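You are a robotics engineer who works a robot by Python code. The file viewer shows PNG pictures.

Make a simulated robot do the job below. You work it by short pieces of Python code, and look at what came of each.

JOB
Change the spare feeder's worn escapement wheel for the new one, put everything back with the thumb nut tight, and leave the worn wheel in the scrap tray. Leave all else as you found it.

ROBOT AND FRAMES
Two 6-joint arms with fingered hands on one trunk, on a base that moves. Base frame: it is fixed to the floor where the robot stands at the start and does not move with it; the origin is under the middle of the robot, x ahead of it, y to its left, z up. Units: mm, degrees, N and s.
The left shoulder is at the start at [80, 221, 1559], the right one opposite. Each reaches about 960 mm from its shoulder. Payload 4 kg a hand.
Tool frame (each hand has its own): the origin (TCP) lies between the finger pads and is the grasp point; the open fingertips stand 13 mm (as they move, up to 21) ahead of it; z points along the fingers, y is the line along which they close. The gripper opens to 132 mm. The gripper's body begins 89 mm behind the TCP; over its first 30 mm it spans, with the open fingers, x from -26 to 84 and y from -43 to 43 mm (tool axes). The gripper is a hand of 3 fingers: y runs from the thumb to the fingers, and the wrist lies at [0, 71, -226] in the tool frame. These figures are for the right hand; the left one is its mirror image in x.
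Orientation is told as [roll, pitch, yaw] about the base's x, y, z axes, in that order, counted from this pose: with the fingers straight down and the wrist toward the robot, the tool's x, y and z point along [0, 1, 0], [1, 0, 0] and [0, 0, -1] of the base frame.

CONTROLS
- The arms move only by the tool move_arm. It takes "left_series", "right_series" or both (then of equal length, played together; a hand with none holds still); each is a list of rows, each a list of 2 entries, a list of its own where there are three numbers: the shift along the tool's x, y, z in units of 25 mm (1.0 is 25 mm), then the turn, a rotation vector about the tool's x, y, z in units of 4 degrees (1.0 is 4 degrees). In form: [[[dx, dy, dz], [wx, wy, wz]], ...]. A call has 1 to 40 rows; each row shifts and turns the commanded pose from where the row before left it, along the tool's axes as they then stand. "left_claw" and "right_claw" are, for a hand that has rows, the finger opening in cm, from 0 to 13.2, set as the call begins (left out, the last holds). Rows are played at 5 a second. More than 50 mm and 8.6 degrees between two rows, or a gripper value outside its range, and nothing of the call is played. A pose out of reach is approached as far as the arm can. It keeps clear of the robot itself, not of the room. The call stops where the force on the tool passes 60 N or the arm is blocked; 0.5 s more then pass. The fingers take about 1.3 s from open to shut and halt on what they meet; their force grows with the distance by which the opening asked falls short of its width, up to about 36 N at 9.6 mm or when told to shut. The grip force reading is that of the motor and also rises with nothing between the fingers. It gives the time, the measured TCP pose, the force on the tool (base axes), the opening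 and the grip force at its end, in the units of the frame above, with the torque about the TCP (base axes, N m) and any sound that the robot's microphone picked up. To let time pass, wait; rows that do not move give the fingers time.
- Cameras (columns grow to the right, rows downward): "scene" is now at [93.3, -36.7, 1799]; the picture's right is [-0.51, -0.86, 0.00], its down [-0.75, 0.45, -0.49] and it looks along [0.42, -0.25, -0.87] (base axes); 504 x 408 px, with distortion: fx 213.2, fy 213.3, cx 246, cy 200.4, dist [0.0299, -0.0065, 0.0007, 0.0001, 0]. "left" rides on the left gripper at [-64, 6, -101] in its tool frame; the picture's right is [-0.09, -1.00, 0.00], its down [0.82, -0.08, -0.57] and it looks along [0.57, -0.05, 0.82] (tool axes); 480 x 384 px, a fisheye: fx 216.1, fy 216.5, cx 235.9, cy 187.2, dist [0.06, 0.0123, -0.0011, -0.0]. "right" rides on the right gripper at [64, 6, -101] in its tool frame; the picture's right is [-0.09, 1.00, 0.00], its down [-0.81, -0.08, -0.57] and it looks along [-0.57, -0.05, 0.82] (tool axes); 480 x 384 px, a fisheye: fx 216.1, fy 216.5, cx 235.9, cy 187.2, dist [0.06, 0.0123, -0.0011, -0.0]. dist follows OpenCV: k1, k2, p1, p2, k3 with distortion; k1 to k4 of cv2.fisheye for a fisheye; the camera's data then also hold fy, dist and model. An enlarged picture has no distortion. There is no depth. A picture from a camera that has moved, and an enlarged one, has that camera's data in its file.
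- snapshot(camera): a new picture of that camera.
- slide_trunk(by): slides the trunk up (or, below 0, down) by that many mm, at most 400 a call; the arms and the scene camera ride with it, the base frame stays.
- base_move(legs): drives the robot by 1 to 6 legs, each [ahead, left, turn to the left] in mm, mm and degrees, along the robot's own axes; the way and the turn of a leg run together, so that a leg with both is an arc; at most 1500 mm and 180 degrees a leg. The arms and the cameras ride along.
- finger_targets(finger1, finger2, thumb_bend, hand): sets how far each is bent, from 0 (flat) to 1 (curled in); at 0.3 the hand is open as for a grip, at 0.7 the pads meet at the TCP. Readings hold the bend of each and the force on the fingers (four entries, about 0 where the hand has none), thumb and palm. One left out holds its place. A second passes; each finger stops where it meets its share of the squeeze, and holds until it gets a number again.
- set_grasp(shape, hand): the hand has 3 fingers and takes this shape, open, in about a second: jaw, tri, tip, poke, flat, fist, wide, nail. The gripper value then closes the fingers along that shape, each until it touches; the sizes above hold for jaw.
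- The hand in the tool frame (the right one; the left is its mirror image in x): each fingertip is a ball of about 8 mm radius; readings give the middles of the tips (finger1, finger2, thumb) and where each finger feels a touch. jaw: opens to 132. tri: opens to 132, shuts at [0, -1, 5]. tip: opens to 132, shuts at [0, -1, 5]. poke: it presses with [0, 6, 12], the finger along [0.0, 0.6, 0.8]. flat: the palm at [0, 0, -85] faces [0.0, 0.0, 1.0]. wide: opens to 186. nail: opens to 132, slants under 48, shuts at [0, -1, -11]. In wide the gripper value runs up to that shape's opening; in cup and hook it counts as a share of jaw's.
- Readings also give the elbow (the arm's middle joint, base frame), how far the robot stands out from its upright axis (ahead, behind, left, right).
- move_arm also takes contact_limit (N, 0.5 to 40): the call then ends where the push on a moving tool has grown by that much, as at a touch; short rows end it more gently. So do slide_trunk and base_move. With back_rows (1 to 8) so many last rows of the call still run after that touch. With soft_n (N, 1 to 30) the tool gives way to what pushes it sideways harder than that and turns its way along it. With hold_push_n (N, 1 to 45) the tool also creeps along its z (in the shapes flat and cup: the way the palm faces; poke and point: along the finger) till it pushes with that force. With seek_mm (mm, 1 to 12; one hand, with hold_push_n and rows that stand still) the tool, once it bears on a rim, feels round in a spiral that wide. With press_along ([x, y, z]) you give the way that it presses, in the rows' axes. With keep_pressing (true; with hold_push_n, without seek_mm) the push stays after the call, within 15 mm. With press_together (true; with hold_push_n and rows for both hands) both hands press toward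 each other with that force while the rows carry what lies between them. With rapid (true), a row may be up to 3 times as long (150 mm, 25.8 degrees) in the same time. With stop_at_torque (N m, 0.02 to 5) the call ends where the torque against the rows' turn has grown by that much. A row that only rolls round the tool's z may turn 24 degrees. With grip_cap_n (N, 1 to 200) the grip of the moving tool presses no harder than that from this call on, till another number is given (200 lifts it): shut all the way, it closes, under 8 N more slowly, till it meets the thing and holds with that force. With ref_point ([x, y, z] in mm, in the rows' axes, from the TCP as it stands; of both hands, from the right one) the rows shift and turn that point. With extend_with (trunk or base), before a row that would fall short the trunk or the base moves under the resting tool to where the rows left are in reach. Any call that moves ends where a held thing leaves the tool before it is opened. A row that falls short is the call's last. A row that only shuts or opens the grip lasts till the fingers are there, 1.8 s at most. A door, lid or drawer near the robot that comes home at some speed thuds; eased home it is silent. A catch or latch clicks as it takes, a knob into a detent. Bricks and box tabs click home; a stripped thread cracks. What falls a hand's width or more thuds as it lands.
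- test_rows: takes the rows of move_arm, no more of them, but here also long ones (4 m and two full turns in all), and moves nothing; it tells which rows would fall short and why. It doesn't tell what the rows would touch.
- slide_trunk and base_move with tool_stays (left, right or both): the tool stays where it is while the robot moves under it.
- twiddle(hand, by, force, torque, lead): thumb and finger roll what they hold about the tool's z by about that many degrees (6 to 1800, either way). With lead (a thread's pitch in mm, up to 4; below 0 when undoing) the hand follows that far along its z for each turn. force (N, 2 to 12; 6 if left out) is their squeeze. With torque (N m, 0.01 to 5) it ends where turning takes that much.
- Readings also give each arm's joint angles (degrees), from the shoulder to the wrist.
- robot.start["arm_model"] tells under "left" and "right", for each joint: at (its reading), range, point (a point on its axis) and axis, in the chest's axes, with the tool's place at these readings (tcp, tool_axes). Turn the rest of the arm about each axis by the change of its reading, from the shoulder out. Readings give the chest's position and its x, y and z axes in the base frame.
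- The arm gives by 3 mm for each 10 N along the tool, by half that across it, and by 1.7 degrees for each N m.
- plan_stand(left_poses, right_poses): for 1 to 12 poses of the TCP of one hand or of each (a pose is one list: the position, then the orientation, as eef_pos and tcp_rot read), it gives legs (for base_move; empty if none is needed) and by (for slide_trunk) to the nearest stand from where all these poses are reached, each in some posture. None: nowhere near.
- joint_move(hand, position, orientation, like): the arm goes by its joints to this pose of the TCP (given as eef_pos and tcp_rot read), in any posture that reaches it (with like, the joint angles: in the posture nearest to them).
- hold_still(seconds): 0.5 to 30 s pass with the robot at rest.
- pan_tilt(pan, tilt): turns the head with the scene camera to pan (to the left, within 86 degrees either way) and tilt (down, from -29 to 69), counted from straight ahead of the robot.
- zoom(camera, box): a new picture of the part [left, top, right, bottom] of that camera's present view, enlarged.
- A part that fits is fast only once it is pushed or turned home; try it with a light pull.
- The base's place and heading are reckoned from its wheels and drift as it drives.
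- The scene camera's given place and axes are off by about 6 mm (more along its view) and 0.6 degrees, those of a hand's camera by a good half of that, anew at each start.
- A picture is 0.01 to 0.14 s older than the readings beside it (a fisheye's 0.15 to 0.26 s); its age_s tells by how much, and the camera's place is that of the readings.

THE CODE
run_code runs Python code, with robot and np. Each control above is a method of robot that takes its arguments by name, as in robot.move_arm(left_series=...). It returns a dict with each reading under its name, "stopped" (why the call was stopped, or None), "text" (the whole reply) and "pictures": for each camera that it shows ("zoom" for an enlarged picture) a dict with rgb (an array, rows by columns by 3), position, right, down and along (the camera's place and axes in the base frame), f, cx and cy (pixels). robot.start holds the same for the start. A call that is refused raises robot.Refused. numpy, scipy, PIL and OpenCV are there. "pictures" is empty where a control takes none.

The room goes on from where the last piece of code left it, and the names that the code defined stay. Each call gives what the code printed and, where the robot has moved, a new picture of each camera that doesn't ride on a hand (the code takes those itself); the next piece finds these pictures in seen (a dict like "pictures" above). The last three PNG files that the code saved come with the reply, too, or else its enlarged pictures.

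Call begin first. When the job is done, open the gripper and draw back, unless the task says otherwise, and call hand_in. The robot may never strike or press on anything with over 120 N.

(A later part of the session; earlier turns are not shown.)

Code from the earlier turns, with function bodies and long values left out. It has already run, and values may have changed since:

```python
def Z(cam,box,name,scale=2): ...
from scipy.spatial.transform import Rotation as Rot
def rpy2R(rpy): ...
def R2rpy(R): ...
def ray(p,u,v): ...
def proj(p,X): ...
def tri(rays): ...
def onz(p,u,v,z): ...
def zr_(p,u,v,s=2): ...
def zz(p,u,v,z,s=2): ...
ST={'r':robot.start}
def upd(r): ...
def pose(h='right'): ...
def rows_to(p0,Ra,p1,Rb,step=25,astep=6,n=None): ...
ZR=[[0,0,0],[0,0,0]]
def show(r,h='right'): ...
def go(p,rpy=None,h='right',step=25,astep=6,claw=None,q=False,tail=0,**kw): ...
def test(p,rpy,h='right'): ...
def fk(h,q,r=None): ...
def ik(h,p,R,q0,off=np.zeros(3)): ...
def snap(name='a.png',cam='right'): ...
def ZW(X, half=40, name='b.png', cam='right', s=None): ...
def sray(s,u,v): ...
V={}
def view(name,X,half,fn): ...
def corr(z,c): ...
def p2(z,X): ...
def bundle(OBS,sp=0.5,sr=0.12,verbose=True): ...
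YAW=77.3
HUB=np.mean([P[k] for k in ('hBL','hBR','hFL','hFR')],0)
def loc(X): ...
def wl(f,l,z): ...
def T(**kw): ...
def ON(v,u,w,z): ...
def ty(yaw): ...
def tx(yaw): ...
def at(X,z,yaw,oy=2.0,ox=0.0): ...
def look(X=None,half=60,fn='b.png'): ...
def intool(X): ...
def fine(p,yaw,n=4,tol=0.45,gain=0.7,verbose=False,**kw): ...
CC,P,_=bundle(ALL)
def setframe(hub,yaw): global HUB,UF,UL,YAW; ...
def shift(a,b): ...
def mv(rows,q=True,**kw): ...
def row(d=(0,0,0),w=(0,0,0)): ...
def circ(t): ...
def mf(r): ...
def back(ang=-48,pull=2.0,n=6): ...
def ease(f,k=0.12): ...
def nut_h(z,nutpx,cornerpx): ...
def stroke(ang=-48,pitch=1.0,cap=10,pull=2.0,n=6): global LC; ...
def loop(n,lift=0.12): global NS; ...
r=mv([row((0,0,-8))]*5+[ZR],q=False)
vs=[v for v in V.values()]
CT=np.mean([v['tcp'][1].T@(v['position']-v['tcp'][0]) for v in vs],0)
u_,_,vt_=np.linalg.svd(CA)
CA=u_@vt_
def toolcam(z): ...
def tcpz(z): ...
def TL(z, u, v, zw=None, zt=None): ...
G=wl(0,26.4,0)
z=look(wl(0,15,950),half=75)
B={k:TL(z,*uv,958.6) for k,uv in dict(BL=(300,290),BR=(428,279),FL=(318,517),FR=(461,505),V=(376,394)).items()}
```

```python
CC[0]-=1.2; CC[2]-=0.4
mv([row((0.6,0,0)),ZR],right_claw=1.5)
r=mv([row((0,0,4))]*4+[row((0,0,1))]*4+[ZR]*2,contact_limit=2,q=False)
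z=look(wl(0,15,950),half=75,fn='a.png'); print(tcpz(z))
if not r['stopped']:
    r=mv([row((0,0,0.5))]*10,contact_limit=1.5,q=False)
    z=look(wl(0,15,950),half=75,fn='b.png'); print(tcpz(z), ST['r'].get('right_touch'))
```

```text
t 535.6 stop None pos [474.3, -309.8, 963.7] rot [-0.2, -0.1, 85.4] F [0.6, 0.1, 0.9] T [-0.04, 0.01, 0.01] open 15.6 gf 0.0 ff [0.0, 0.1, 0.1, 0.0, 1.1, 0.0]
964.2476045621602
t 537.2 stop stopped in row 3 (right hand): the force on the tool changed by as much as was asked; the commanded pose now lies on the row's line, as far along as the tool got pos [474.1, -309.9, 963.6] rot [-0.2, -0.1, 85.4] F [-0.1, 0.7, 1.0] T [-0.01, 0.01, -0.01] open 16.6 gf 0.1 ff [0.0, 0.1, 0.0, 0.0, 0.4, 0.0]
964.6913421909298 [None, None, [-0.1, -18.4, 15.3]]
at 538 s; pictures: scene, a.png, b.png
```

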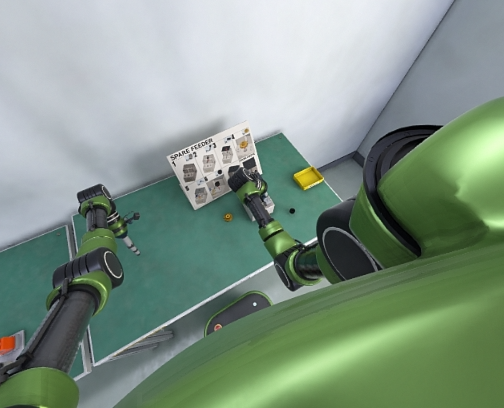

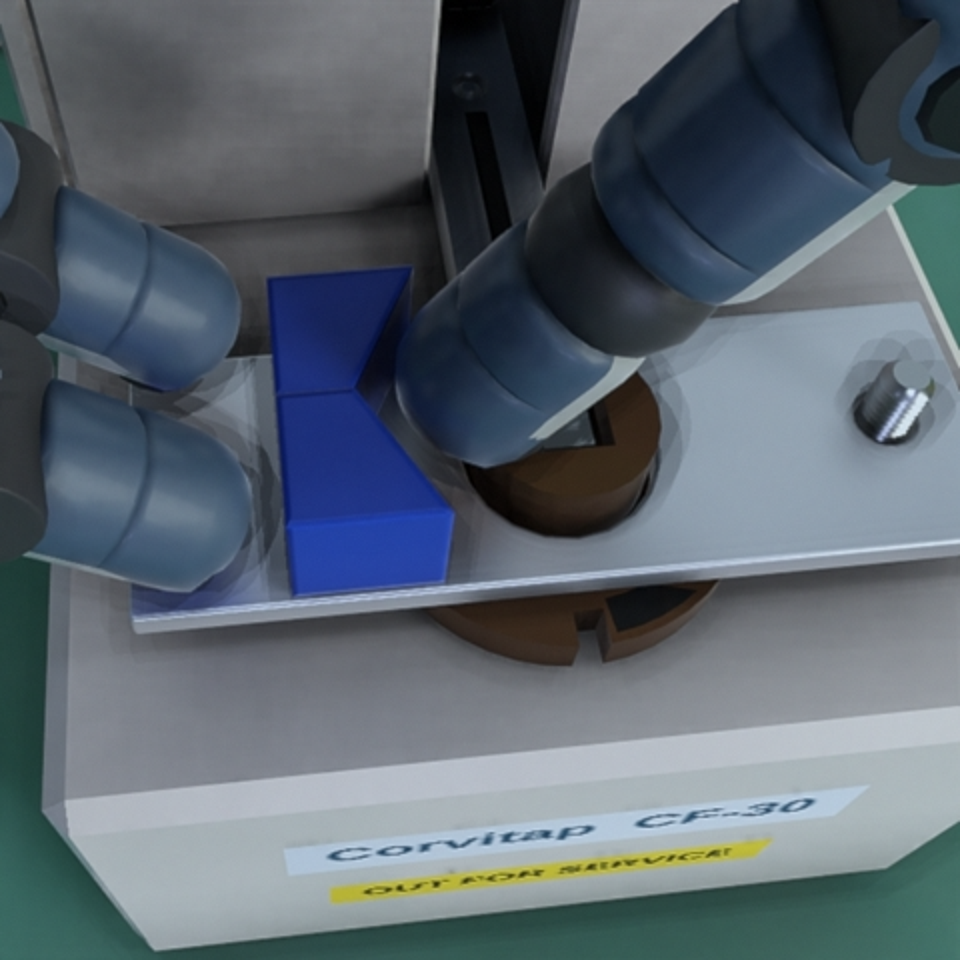

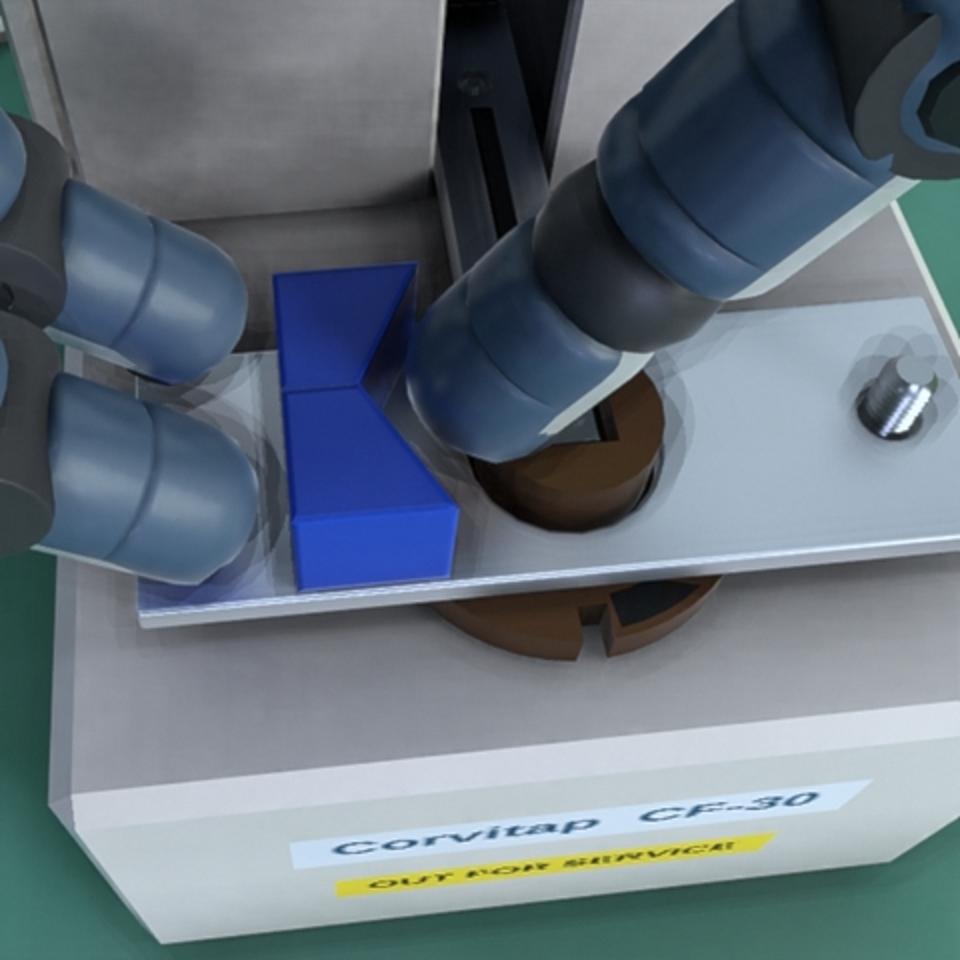

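```python
mv([row((0,0,-1)),ZR])
r=mv([ZR]*6,right_claw=0.9,grip_cap_n=2,q=False); print(r['right_fingertips'],r.get('right_touch'))
r=mv([row((0,0,0.5))]*14,contact_limit=2.5,q=False); print(r['right_fingertips'],r.get('right_touch'))
z=look(wl(0,20,955),half=50,fn='b.png'); print(tcpz(z), ST['r'].get('right_touch'))
```

```text
t 540.3 stop None pos [474.0, -309.6, 964.1] rot [-0.1, -0.1, 85.3] F [0.0, 0.3, 0.5] T [0.02, 0.03, 0.03] open 10.8 gf 1.6 ff [0.2, 0.6, 0.1, 0.1, 0.7, 0.0]
[[11.8, 11.8, 5.1], [-12.7, 12.5, 5.4], [-0.1, -13.0, 2.7]] [None, [-11.9, 4.2, 5.0], [-1.6, -6.5, 5.5]]
t 543.4 stop stopped in row 13 (right hand): the force on the tool changed by as much as was asked; the commanded pose now lies on the row's line, as far along as the tool got pos [473.6, -310.4, 960.7] rot [-0.1, -0.1, 85.3] F [0.9, 0.0, 0.1] T [-0.03, 0.0, 0.0] open 10.0 gf 2.4 ff [0.3, 1.0, 0.0, 0.1, 1.7, 0.1]
[[11.8, 11.8, 5.1], [-12.7, 12.5, 5.4], [-0.1, -13.0, 2.7]] [None, [-11.8, 5.3, 6.0], [-0.2, -8.1, 5.6]]
960.8413421909299 [None, [-12.0, 5.1, 4.7], [0.2, -7.6, 5.6]]
at 544 s; pictures: scene, b.png
```

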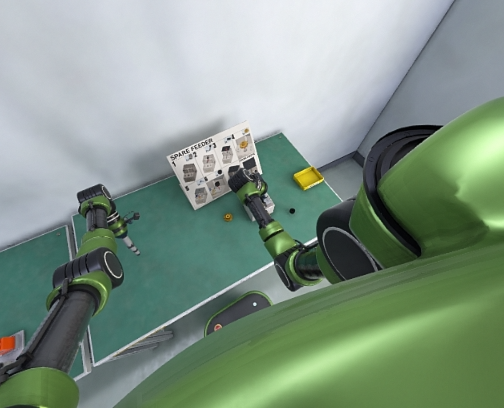

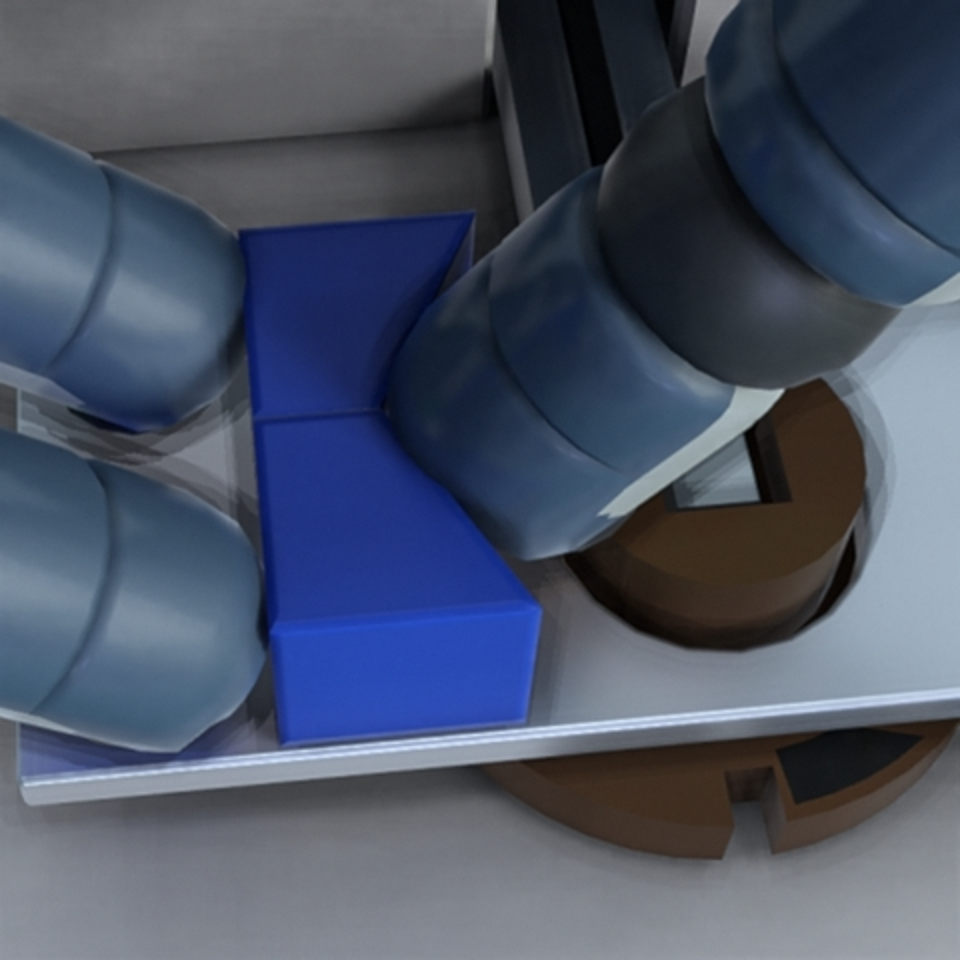

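```python
r=mv([ZR]*6,hold_push_n=3,q=False); print(r['right_fingertips'],r.get('right_touch'))
r=mv([ZR]*7,right_claw=0,grip_cap_n=14,q=False); print(r['right_fingertips'],r.get('right_touch'),mf(r))
z=look(wl(0,5,950),half=75,fn='a.png'); print(tcpz(z)); V['plategrip']=z
r=mv([row((0,0,-1))]*5+[ZR]*3,contact_limit=5,q=False); print(r.get('right_touch'),mf(r))
z=look(wl(0,5,950),half=75,fn='b.png'); print(tcpz(z))
```

```text
t 545.3 stop None pos [473.2, -309.8, 960.2] rot [-0.1, -0.1, 85.3] F [-0.5, -0.7, 2.7] T [-0.02, 0.03, -0.01] open 10.1 gf 2.4 ff [0.2, 0.9, 0.0, 0.0, 3.4, 0.0]
[[11.8, 11.8, 5.1], [-12.7, 12.5, 5.4], [-0.1, -13.0, 2.7]] [None, [-12.4, 5.4, 5.1], [-0.1, -11.5, 7.0]]
t 547.1 stop None pos [474.2, -308.8, 959.7] rot [-0.1, -0.1, 85.3] F [-0.7, 0.2, 1.6] T [0.04, -0.01, 0.04] open 9.2 gf 9.7 ff [3.2, 4.7, 0.2, 0.1, 8.0, 0.0]
[[11.7, 10.3, 4.3], [-11.6, 10.2, 4.2], [-0.2, -11.4, 3.4]] [[12.7, 3.9, 4.3], [-11.8, 3.7, 3.8], [0.0, -5.2, 3.0]] [-0.04 -0.13  1.84]
959.94134219093
t 549.4 stop None pos [473.7, -310.4, 963.5] rot [-0.1, -0.2, 85.3] F [1.6, -0.2, 0.2] T [-0.01, -0.04, 0.04] open 9.2 gf 9.9 ff [3.3, 4.7, 0.0, 0.0, 7.7, 0.0]
[[11.2, 4.9, 3.8], [-11.9, 4.8, 4.8], [0.6, -5.5, 3.1]] [0.79 0.64 0.09]
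963.9867344001847
at 550 s; pictures: scene, a.png, b.png
```

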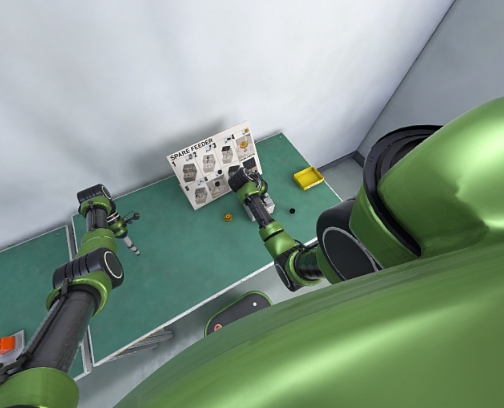

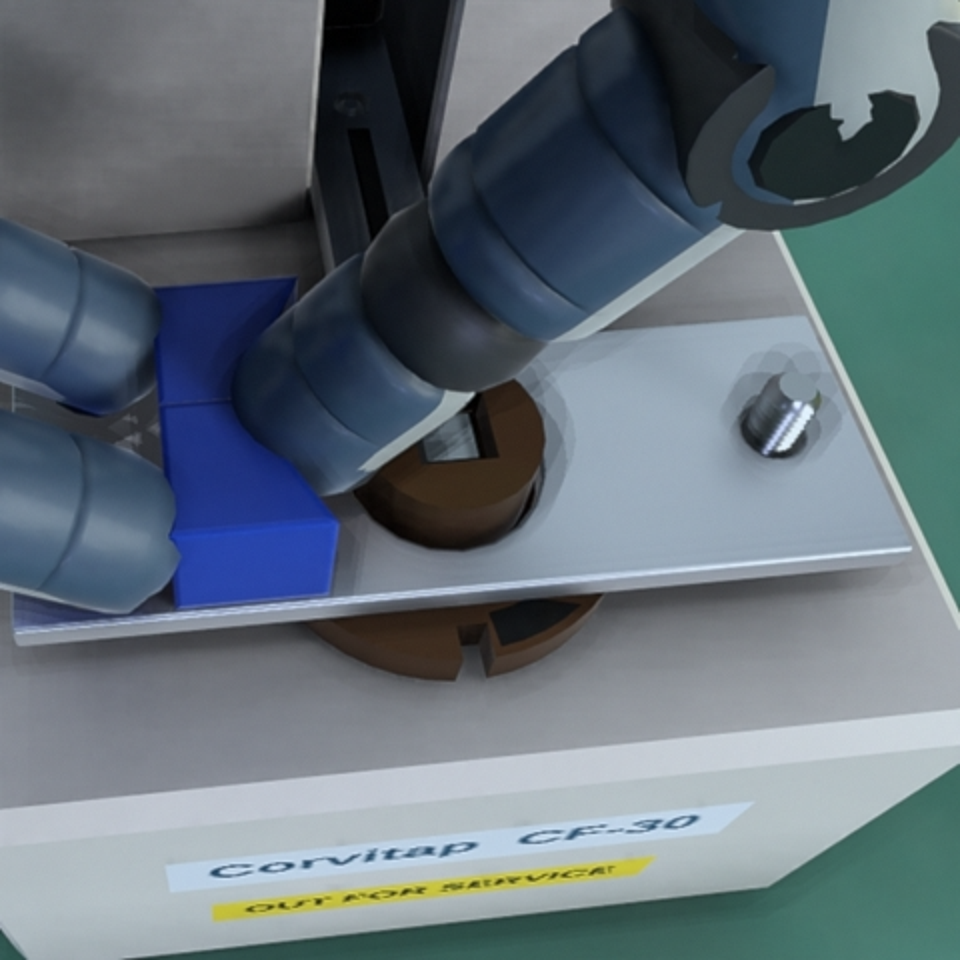

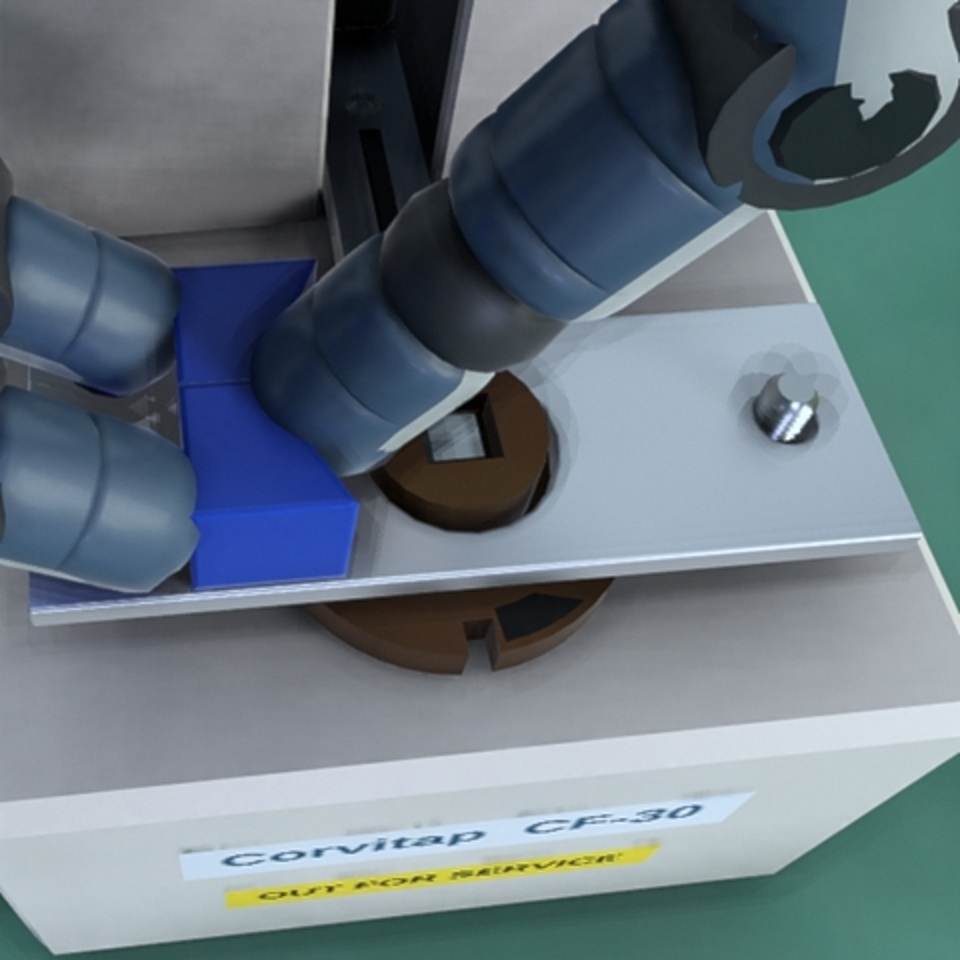

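```python
r=mv([row((0,0,-1))]*8+[ZR]*3,contact_limit=3,q=False); print(r.get('right_touch'),mf(r))
z=look(wl(0,5,955),half=75,fn='a.png'); print(tcpz(z))
if not r['stopped']:
    r=mv([row((0,0,-2))]*8+[ZR]*3,contact_limit=3,q=False); print(r.get('right_touch'),mf(r))
    z=look(wl(0,5,965),half=75,fn='b.png'); print(tcpz(z))
```

```text
t 552.3 stop None pos [473.7, -310.4, 972.2] rot [-0.1, -0.2, 85.3] F [0.9, 0.0, -0.9] T [0.02, -0.05, 0.0] open 9.7 gf 9.2 ff [3.3, 4.4, 0.0, 0.0, 8.1, 0.0]
[[10.9, 4.3, 3.2], [-12.2, 4.3, 4.4], [-0.1, -4.8, 3.1]] [ 0.42  0.1  -0.48]
972.3367344001847
t 555.2 stop None pos [472.8, -309.7, 987.2] rot [-0.1, -0.2, 85.3] F [0.7, -0.3, 0.3] T [-0.03, 0.04, 0.0] open 9.7 gf 10.0 ff [3.6, 3.9, 0.0, 0.0, 8.0, 0.1]
[[12.5, 4.0, 4.1], [-10.8, 4.3, 5.1], [0.1, -5.4, 3.2]] [ 0.01 -0.03  0.04]
987.9867344001847
at 556 s; pictures: scene, a.png, b.png
```

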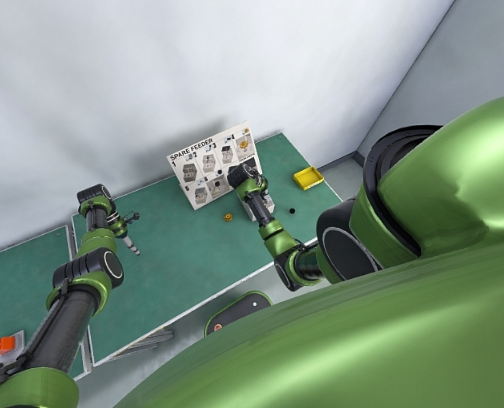

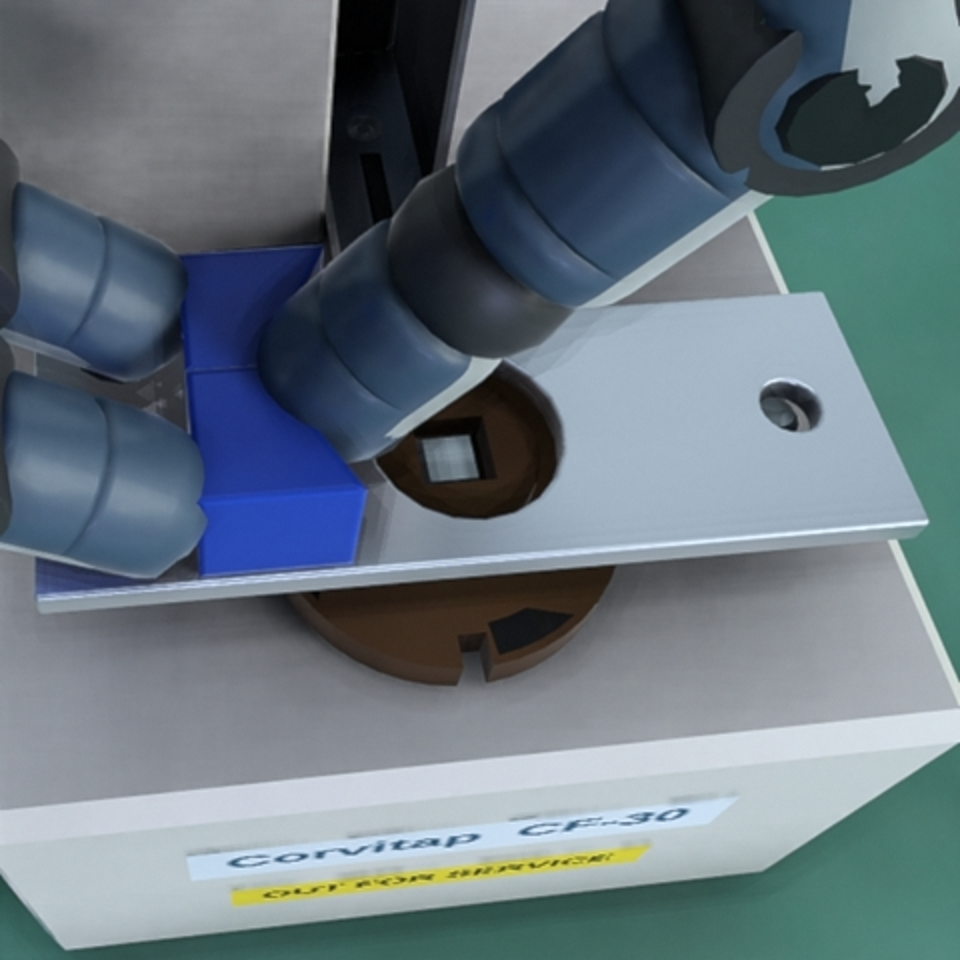

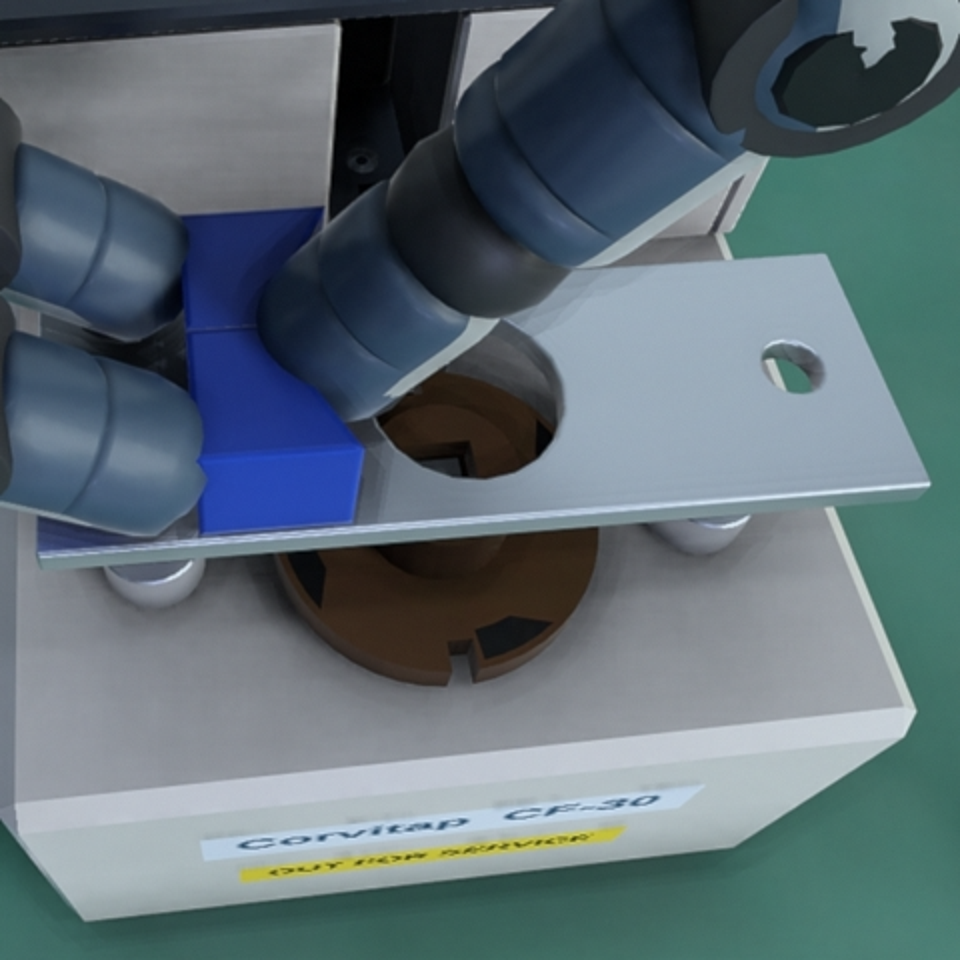

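```python
V['plateup']=z
go([400,-270,992],[0,0,YAW],step=8,q=True)
go([365,-235,985],[0,0,YAW],step=8,q=True)
go([365,-235,882],[0,0,YAW],step=10,tail=2)
r=mv([row((0,0,1))]*18,contact_limit=1.8,q=False); print(r.get('right_touch'))
r=mv([ZR]*6,hold_push_n=1.5,q=False); print(mf(r))
z=look(pose()[0]-15*ty(YAW)-[0,0,15],half=80); print(tcpz(z))
```

```text
t 563.0 stop None pos [365.9, -232.6, 883.7] rot [0.0, 0.0, 85.3] F [-0.6, 1.1, -0.2] T [0.01, 0.01, -0.01] open 9.7 gf 9.5 ff [3.5, 3.9, 0.0, 0.0, 7.9, 0.0]
t 566.4 stop stopped in row 14 (right hand): the force on the tool changed by as much as was asked; the commanded pose now lies on the row's line, as far along as the tool got pos [365.6, -232.8, 870.5] rot [0.0, 0.0, 85.3] F [0.5, 0.3, 0.5] T [-0.02, -0.01, 0.0] open 8.1 gf 10.3 ff [3.2, 4.2, 0.1, 0.0, 8.0, 0.0]
[[11.9, 3.8, 4.4], [-10.2, 4.4, 4.2], [0.3, -6.6, 3.8]]
t 567.7 stop None pos [366.0, -232.9, 870.2] rot [-0.1, 0.0, 85.3] F [0.7, 0.5, 1.2] T [0.0, -0.01, -0.01] open 8.1 gf 9.6 ff [3.3, 4.3, 0.0, 0.1, 8.0, 0.1]
[0.19 0.18 0.56]
870.6461042967323
at 568 s; pictures: scene, b.png
```

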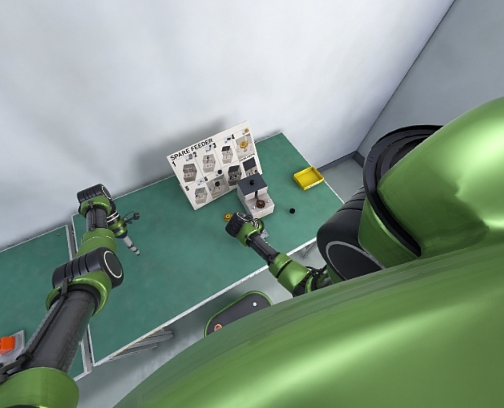

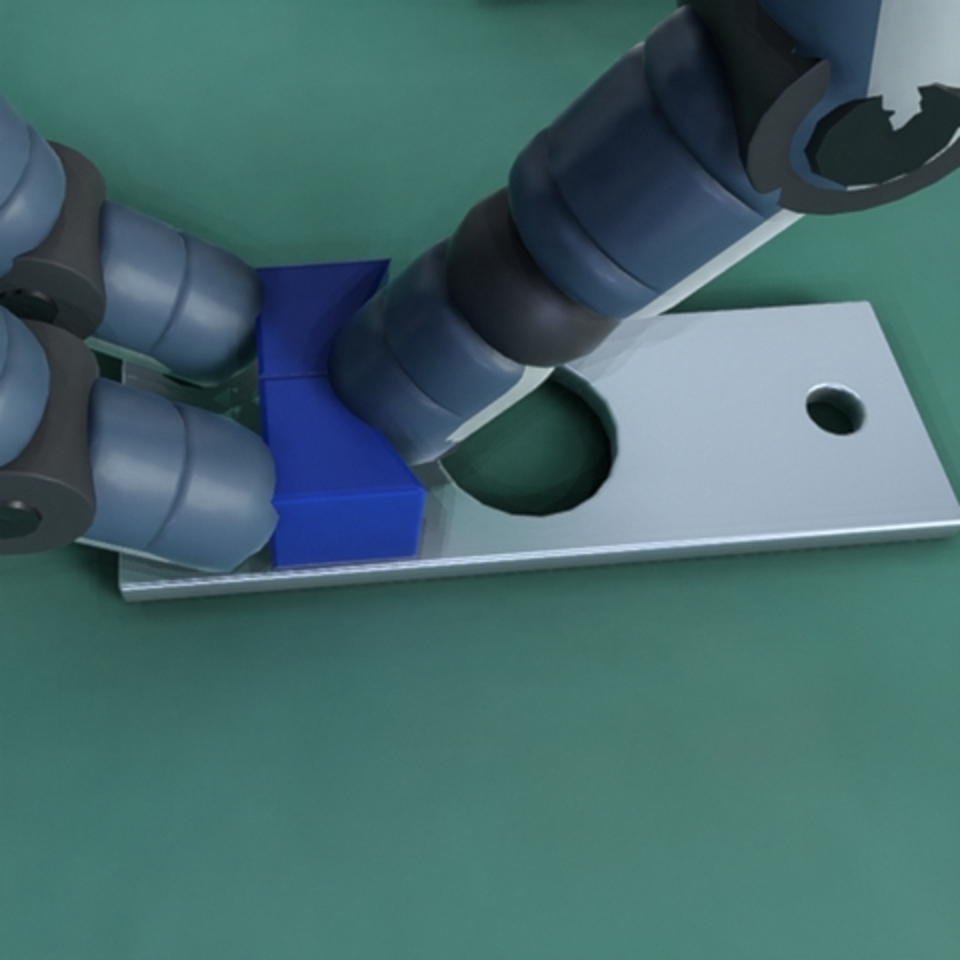

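```python
PLG=np.array([365.8,-232.9,870.5])
r=mv([ZR]*6,right_claw=2.2,q=False)
r=mv([row((0,0,-6))]*5+[ZR],q=False)
z=look(PLG-15*ty(YAW)-[0,0,15],half=75,fn='a.png'); V['platedown']=z
go([380,-260,1005],[0,0,YAW],q=True,claw=13)
go([400,-325,1005],[0,0,YAW],q=True,tail=2)
z=look(wl(0,0,940),half=60,fn='b.png'); V['K']=z
go([455,-335,1020],[0,0,YAW],q=True,tail=2)
z=look(wl(0,0,940),half=62,fn='c.png'); V['L']=z
```

```text
t 570.4 stop None pos [365.1, -232.6, 868.6] rot [-0.1, 0.0, 85.3] F [-0.1, -0.6, 0.3] T [-0.03, -0.01, 0.04] open 23.8 gf 0.1 ff [0.0, 0.1, 0.0, 0.1, 0.1, 0.1]
t 572.0 stop None pos [365.5, -232.8, 898.9] rot [0.0, 0.0, 85.3] F [-0.7, 0.0, -0.8] T [0.0, -0.01, 0.0] open 23.8 gf 0.1 ff [0.0, 0.1, 0.0, 0.0, 0.0, 0.1]
at 577 s; pictures: scene, a.png, b.png, c.png
```

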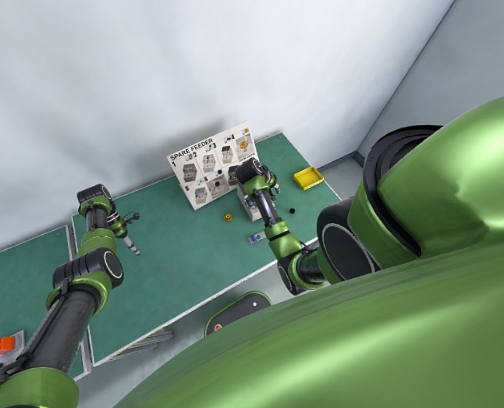

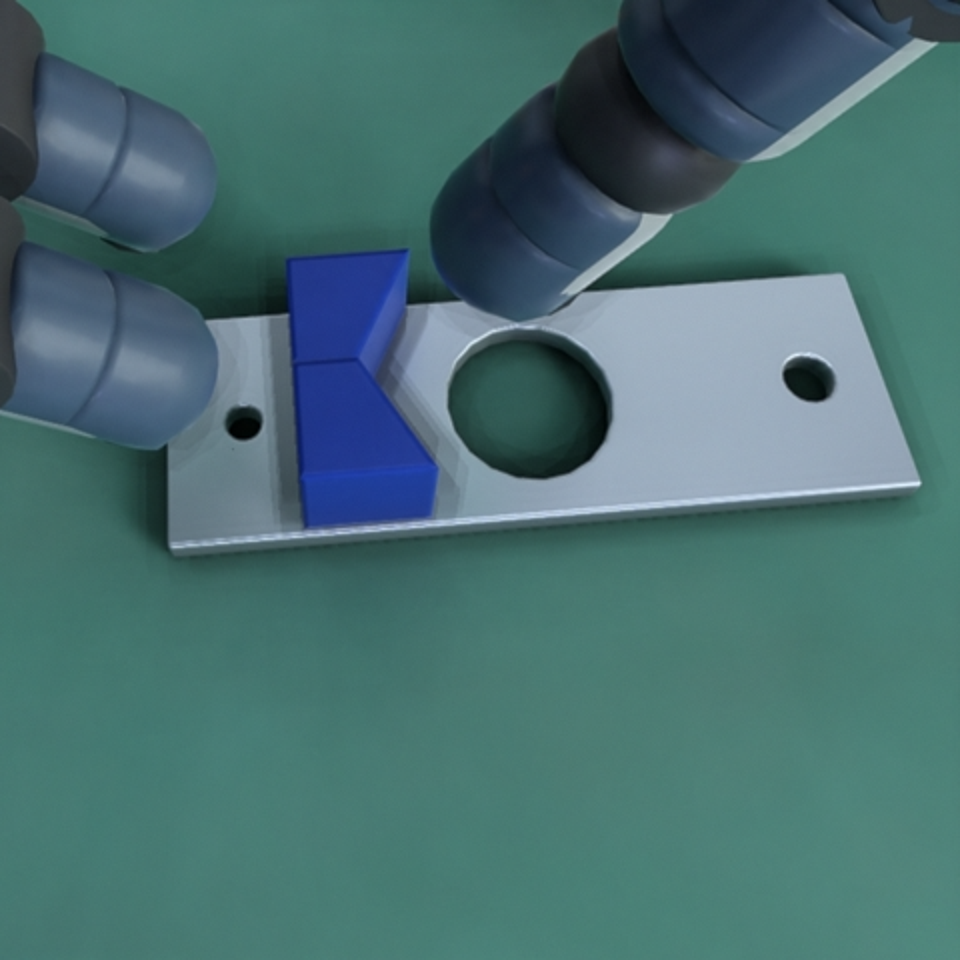

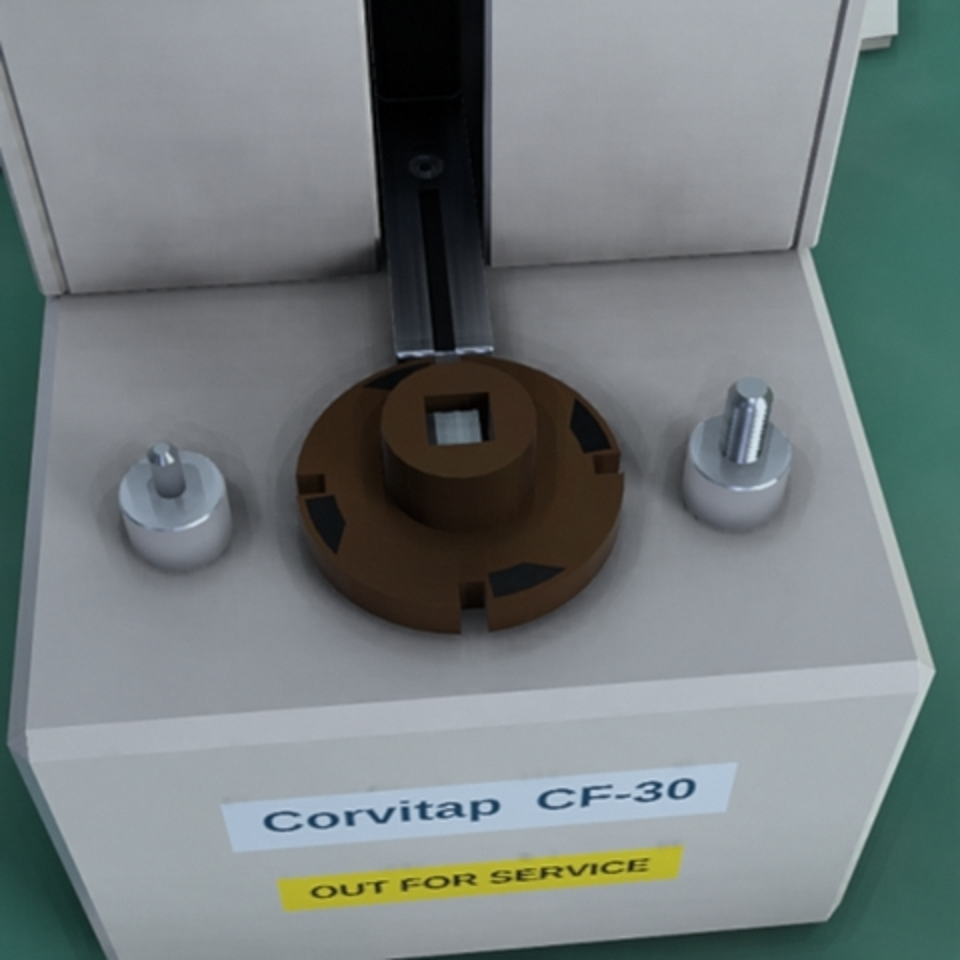

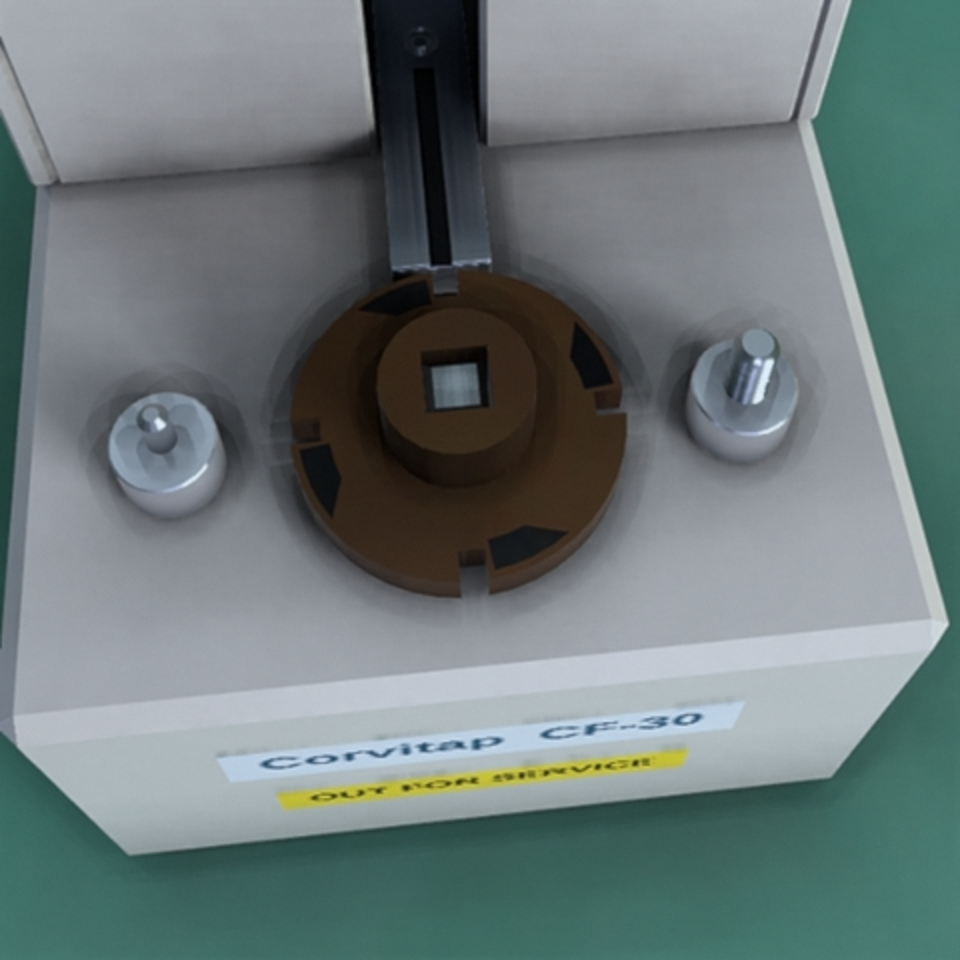

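```python
for nm,kw in dict(sq=dict(K=(458,418),L=(456,379)),pin=dict(K=(162,449),L=(151,412)),stud=dict(K=(751,388),L=(760,342)),notchF=dict(K=(473,582),L=(471,550)),notchL=dict(K=(325,485),L=(320,428)),shaft=dict(K=(457,410),L=(454,363)),soL=dict(K=(172,490),L=(162,442)),wall=dict(K=(62,294),L=(58,183))).items():
    X,e=T(**kw); print(nm,X,loc(X),e)
go(at(HUB,1000,YAW,oy=2.7),[0,0,YAW],q=True,claw=2.4,tail=4)
go(at(HUB,972,YAW,oy=2.7),[0,0,YAW],step=8,contact_limit=3,tail=2)
z=look(wl(0,0,945),half=65); print(tcpz(z))
```

```text
sq [ 474.62 -335.95  946.73] [  2.73  -0.03 946.73] [0.27, 0.27]
pin [ 478.42 -297.39  943.6 ] [  3.43  38.71 943.6 ] [0.29, 0.29]
stud [ 472.23 -374.55  948.18] [  3.44 -38.7  948.18] [0.13, 0.13]
notchF [ 456.59 -334.78  935.19] [-15.33  -0.31 935.19] [0.41, 0.41]
notchL [ 476.93 -317.83  934.07] [  3.58  18.22 934.07] [0.29, 0.29]
shaft [ 477.86 -336.25  944.73] [  5.99  -0.07 944.73] [0.33, 0.33]
soL [ 477.55 -297.47  936.29] [  2.57  38.56 936.29] [0.33, 0.33]
wall [ 527.16 -282.46  927.61] [ 50.81  57.5  927.61] [0.1, 0.1]
t 580.8 stop None pos [471.3, -339.4, 972.5] rot [0.3, 0.0, 85.4] F [-0.9, -0.3, 0.4] T [-0.03, -0.01, 0.03] open 24.5 gf 0.2 ff [0.0, 0.1, 0.0, 0.0, 0.1, 0.0]
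973.1725991813489
at 581 s; pictures: scene, b.png
```

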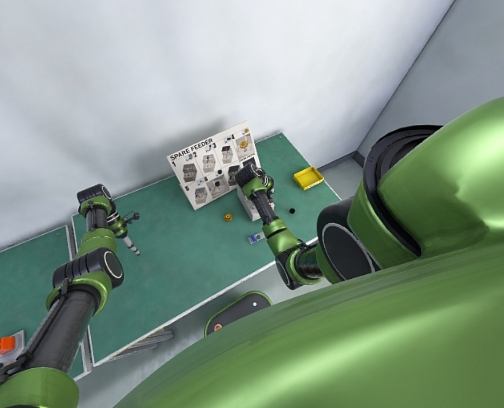

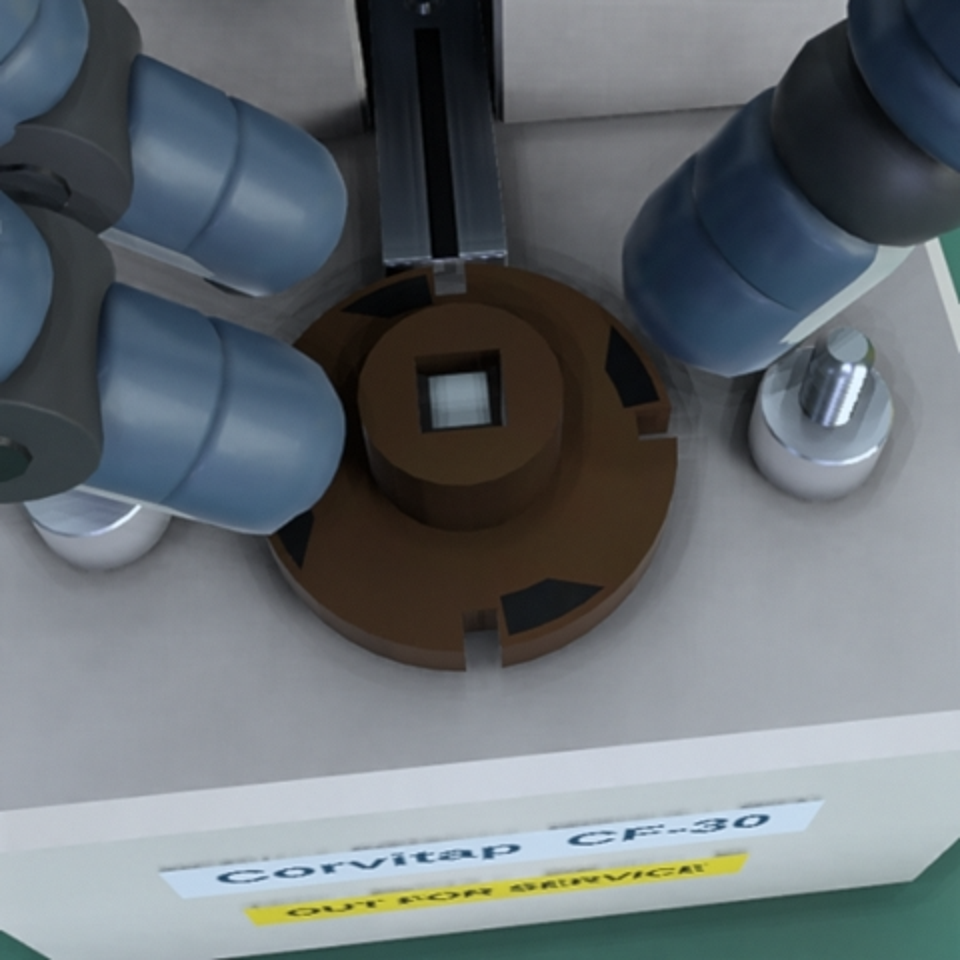

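```python
V['wheel0']=z
h=TL(z,460,390,948.8); print(h, 'dia',np.linalg.norm(TL(z,359,398,948.8)-TL(z,563,388,948.8)))
mv([row((h[0],h[1]-2.7,0)),ZR])
r=mv([row((0,0,3))]*5+[row((0,0,0.7))]*15,contact_limit=1.8,q=False); print(r['right_fingertips'],r.get('right_touch'))
r=mv([ZR]*6,hold_push_n=2,q=False); print(r['right_fingertips'],r.get('right_touch'))
z=look(wl(0,0,945),half=70); print(tcpz(z))
```

```text
[-1.96  2.86 24.37] dia 19.875885557450044
t 585.6 stop stopped in row 16 (right hand): the force on the tool changed by as much as was asked; the commanded pose now lies on the row's line, as far along as the tool got pos [474.3, -337.8, 951.7] rot [0.3, 0.0, 85.4] F [0.2, -0.4, 0.3] T [-0.01, 0.01, 0.0] open 24.6 gf 0.1 ff [0.1, 0.4, 0.0, 0.0, 0.1, 0.0]
[[12.0, 19.9, 4.8], [-12.1, 20.4, 5.0], [-0.8, -21.7, 4.2]] [None, [-9.1, 18.6, 13.6], None]
t 587.1 stop None pos [474.2, -337.6, 951.4] rot [0.3, 0.0, 85.4] F [0.9, -0.2, 1.2] T [-0.01, 0.01, 0.04] open 25.0 gf 0.1 ff [0.7, 0.5, 0.1, 0.1, 0.0, 0.0]
[[12.5, 18.7, 5.2], [-12.1, 20.4, 5.0], [-0.8, -21.7, 4.2]] [[9.5, 17.2, 13.7], [-9.1, 19.2, 13.9], None]
951.1725991813489
at 588 s; pictures: scene, b.png
```

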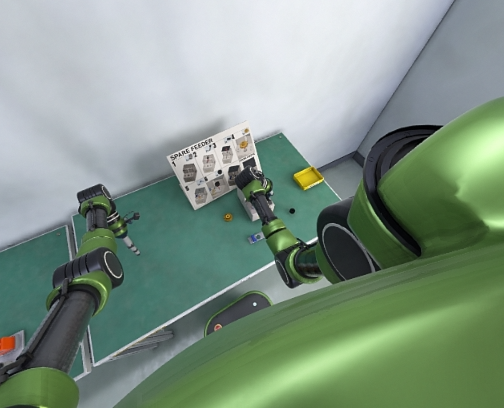

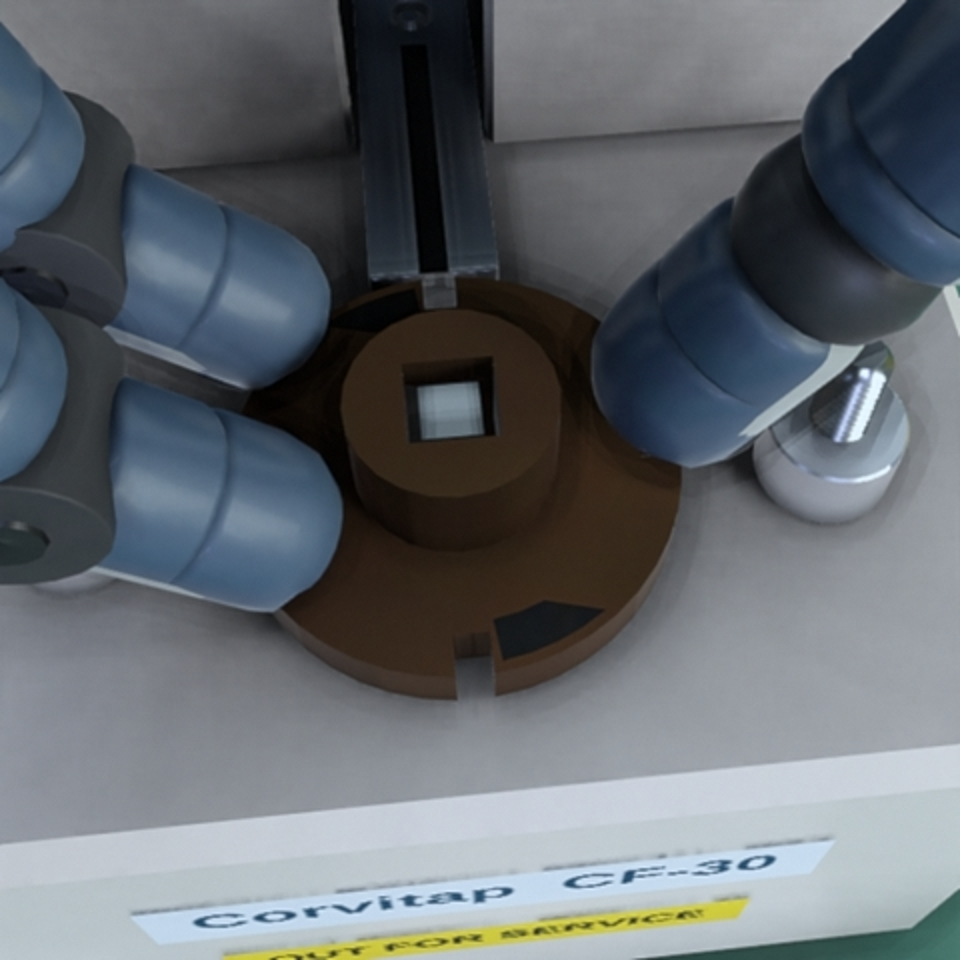

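```python
print(TL(z,451,399,zt=2))
r=mv([ZR]*10,right_claw=0,grip_cap_n=10,hold_push_n=1.5,q=False); print(r['right_fingertips'],r.get('right_touch'),mf(r))
z=look(wl(0,0,945),half=70,fn='a.png'); print(tcpz(z)); V['wheelgrip']=z
r=mv([row((0,0,-1))]*6+[ZR]*3,contact_limit=4,q=False); print(r.get('right_touch'),mf(r))
z=look(wl(0,0,945),half=70,fn='b.png'); print(tcpz(z))
```

```text
[2.3  1.38 2.  ]
t 590.0 stop None pos [474.6, -339.6, 951.7] rot [0.3, 0.0, 85.4] F [0.4, -1.3, 2.3] T [0.02, 0.0, -0.01] open 17.1 gf 10.7 ff [8.3, 2.1, 0.0, 0.1, 9.2, 0.0]
[[12.4, 14.3, 4.9], [-12.5, 11.8, 3.8], [0.3, -18.5, 3.5]] [[7.9, 12.2, 8.9], [-6.6, 8.0, 4.3], [1.9, -18.6, 14.0]] [-0.08 -1.28  1.63]
951.7725991813488
t 592.5 stop None pos [474.1, -338.7, 957.1] rot [0.3, 0.0, 85.4] F [1.0, -0.9, -0.2] T [-0.02, -0.01, -0.01] open 15.8 gf 10.2 ff [4.1, 2.4, 0.1, 0.0, 6.7, 0.0]
[[8.2, 10.5, 5.1], [-7.0, 6.4, 4.0], [0.6, -7.5, 4.1]] [ 0.35 -1.22 -0.92]
957.0725991813488
at 593 s; pictures: scene, a.png, b.png
```

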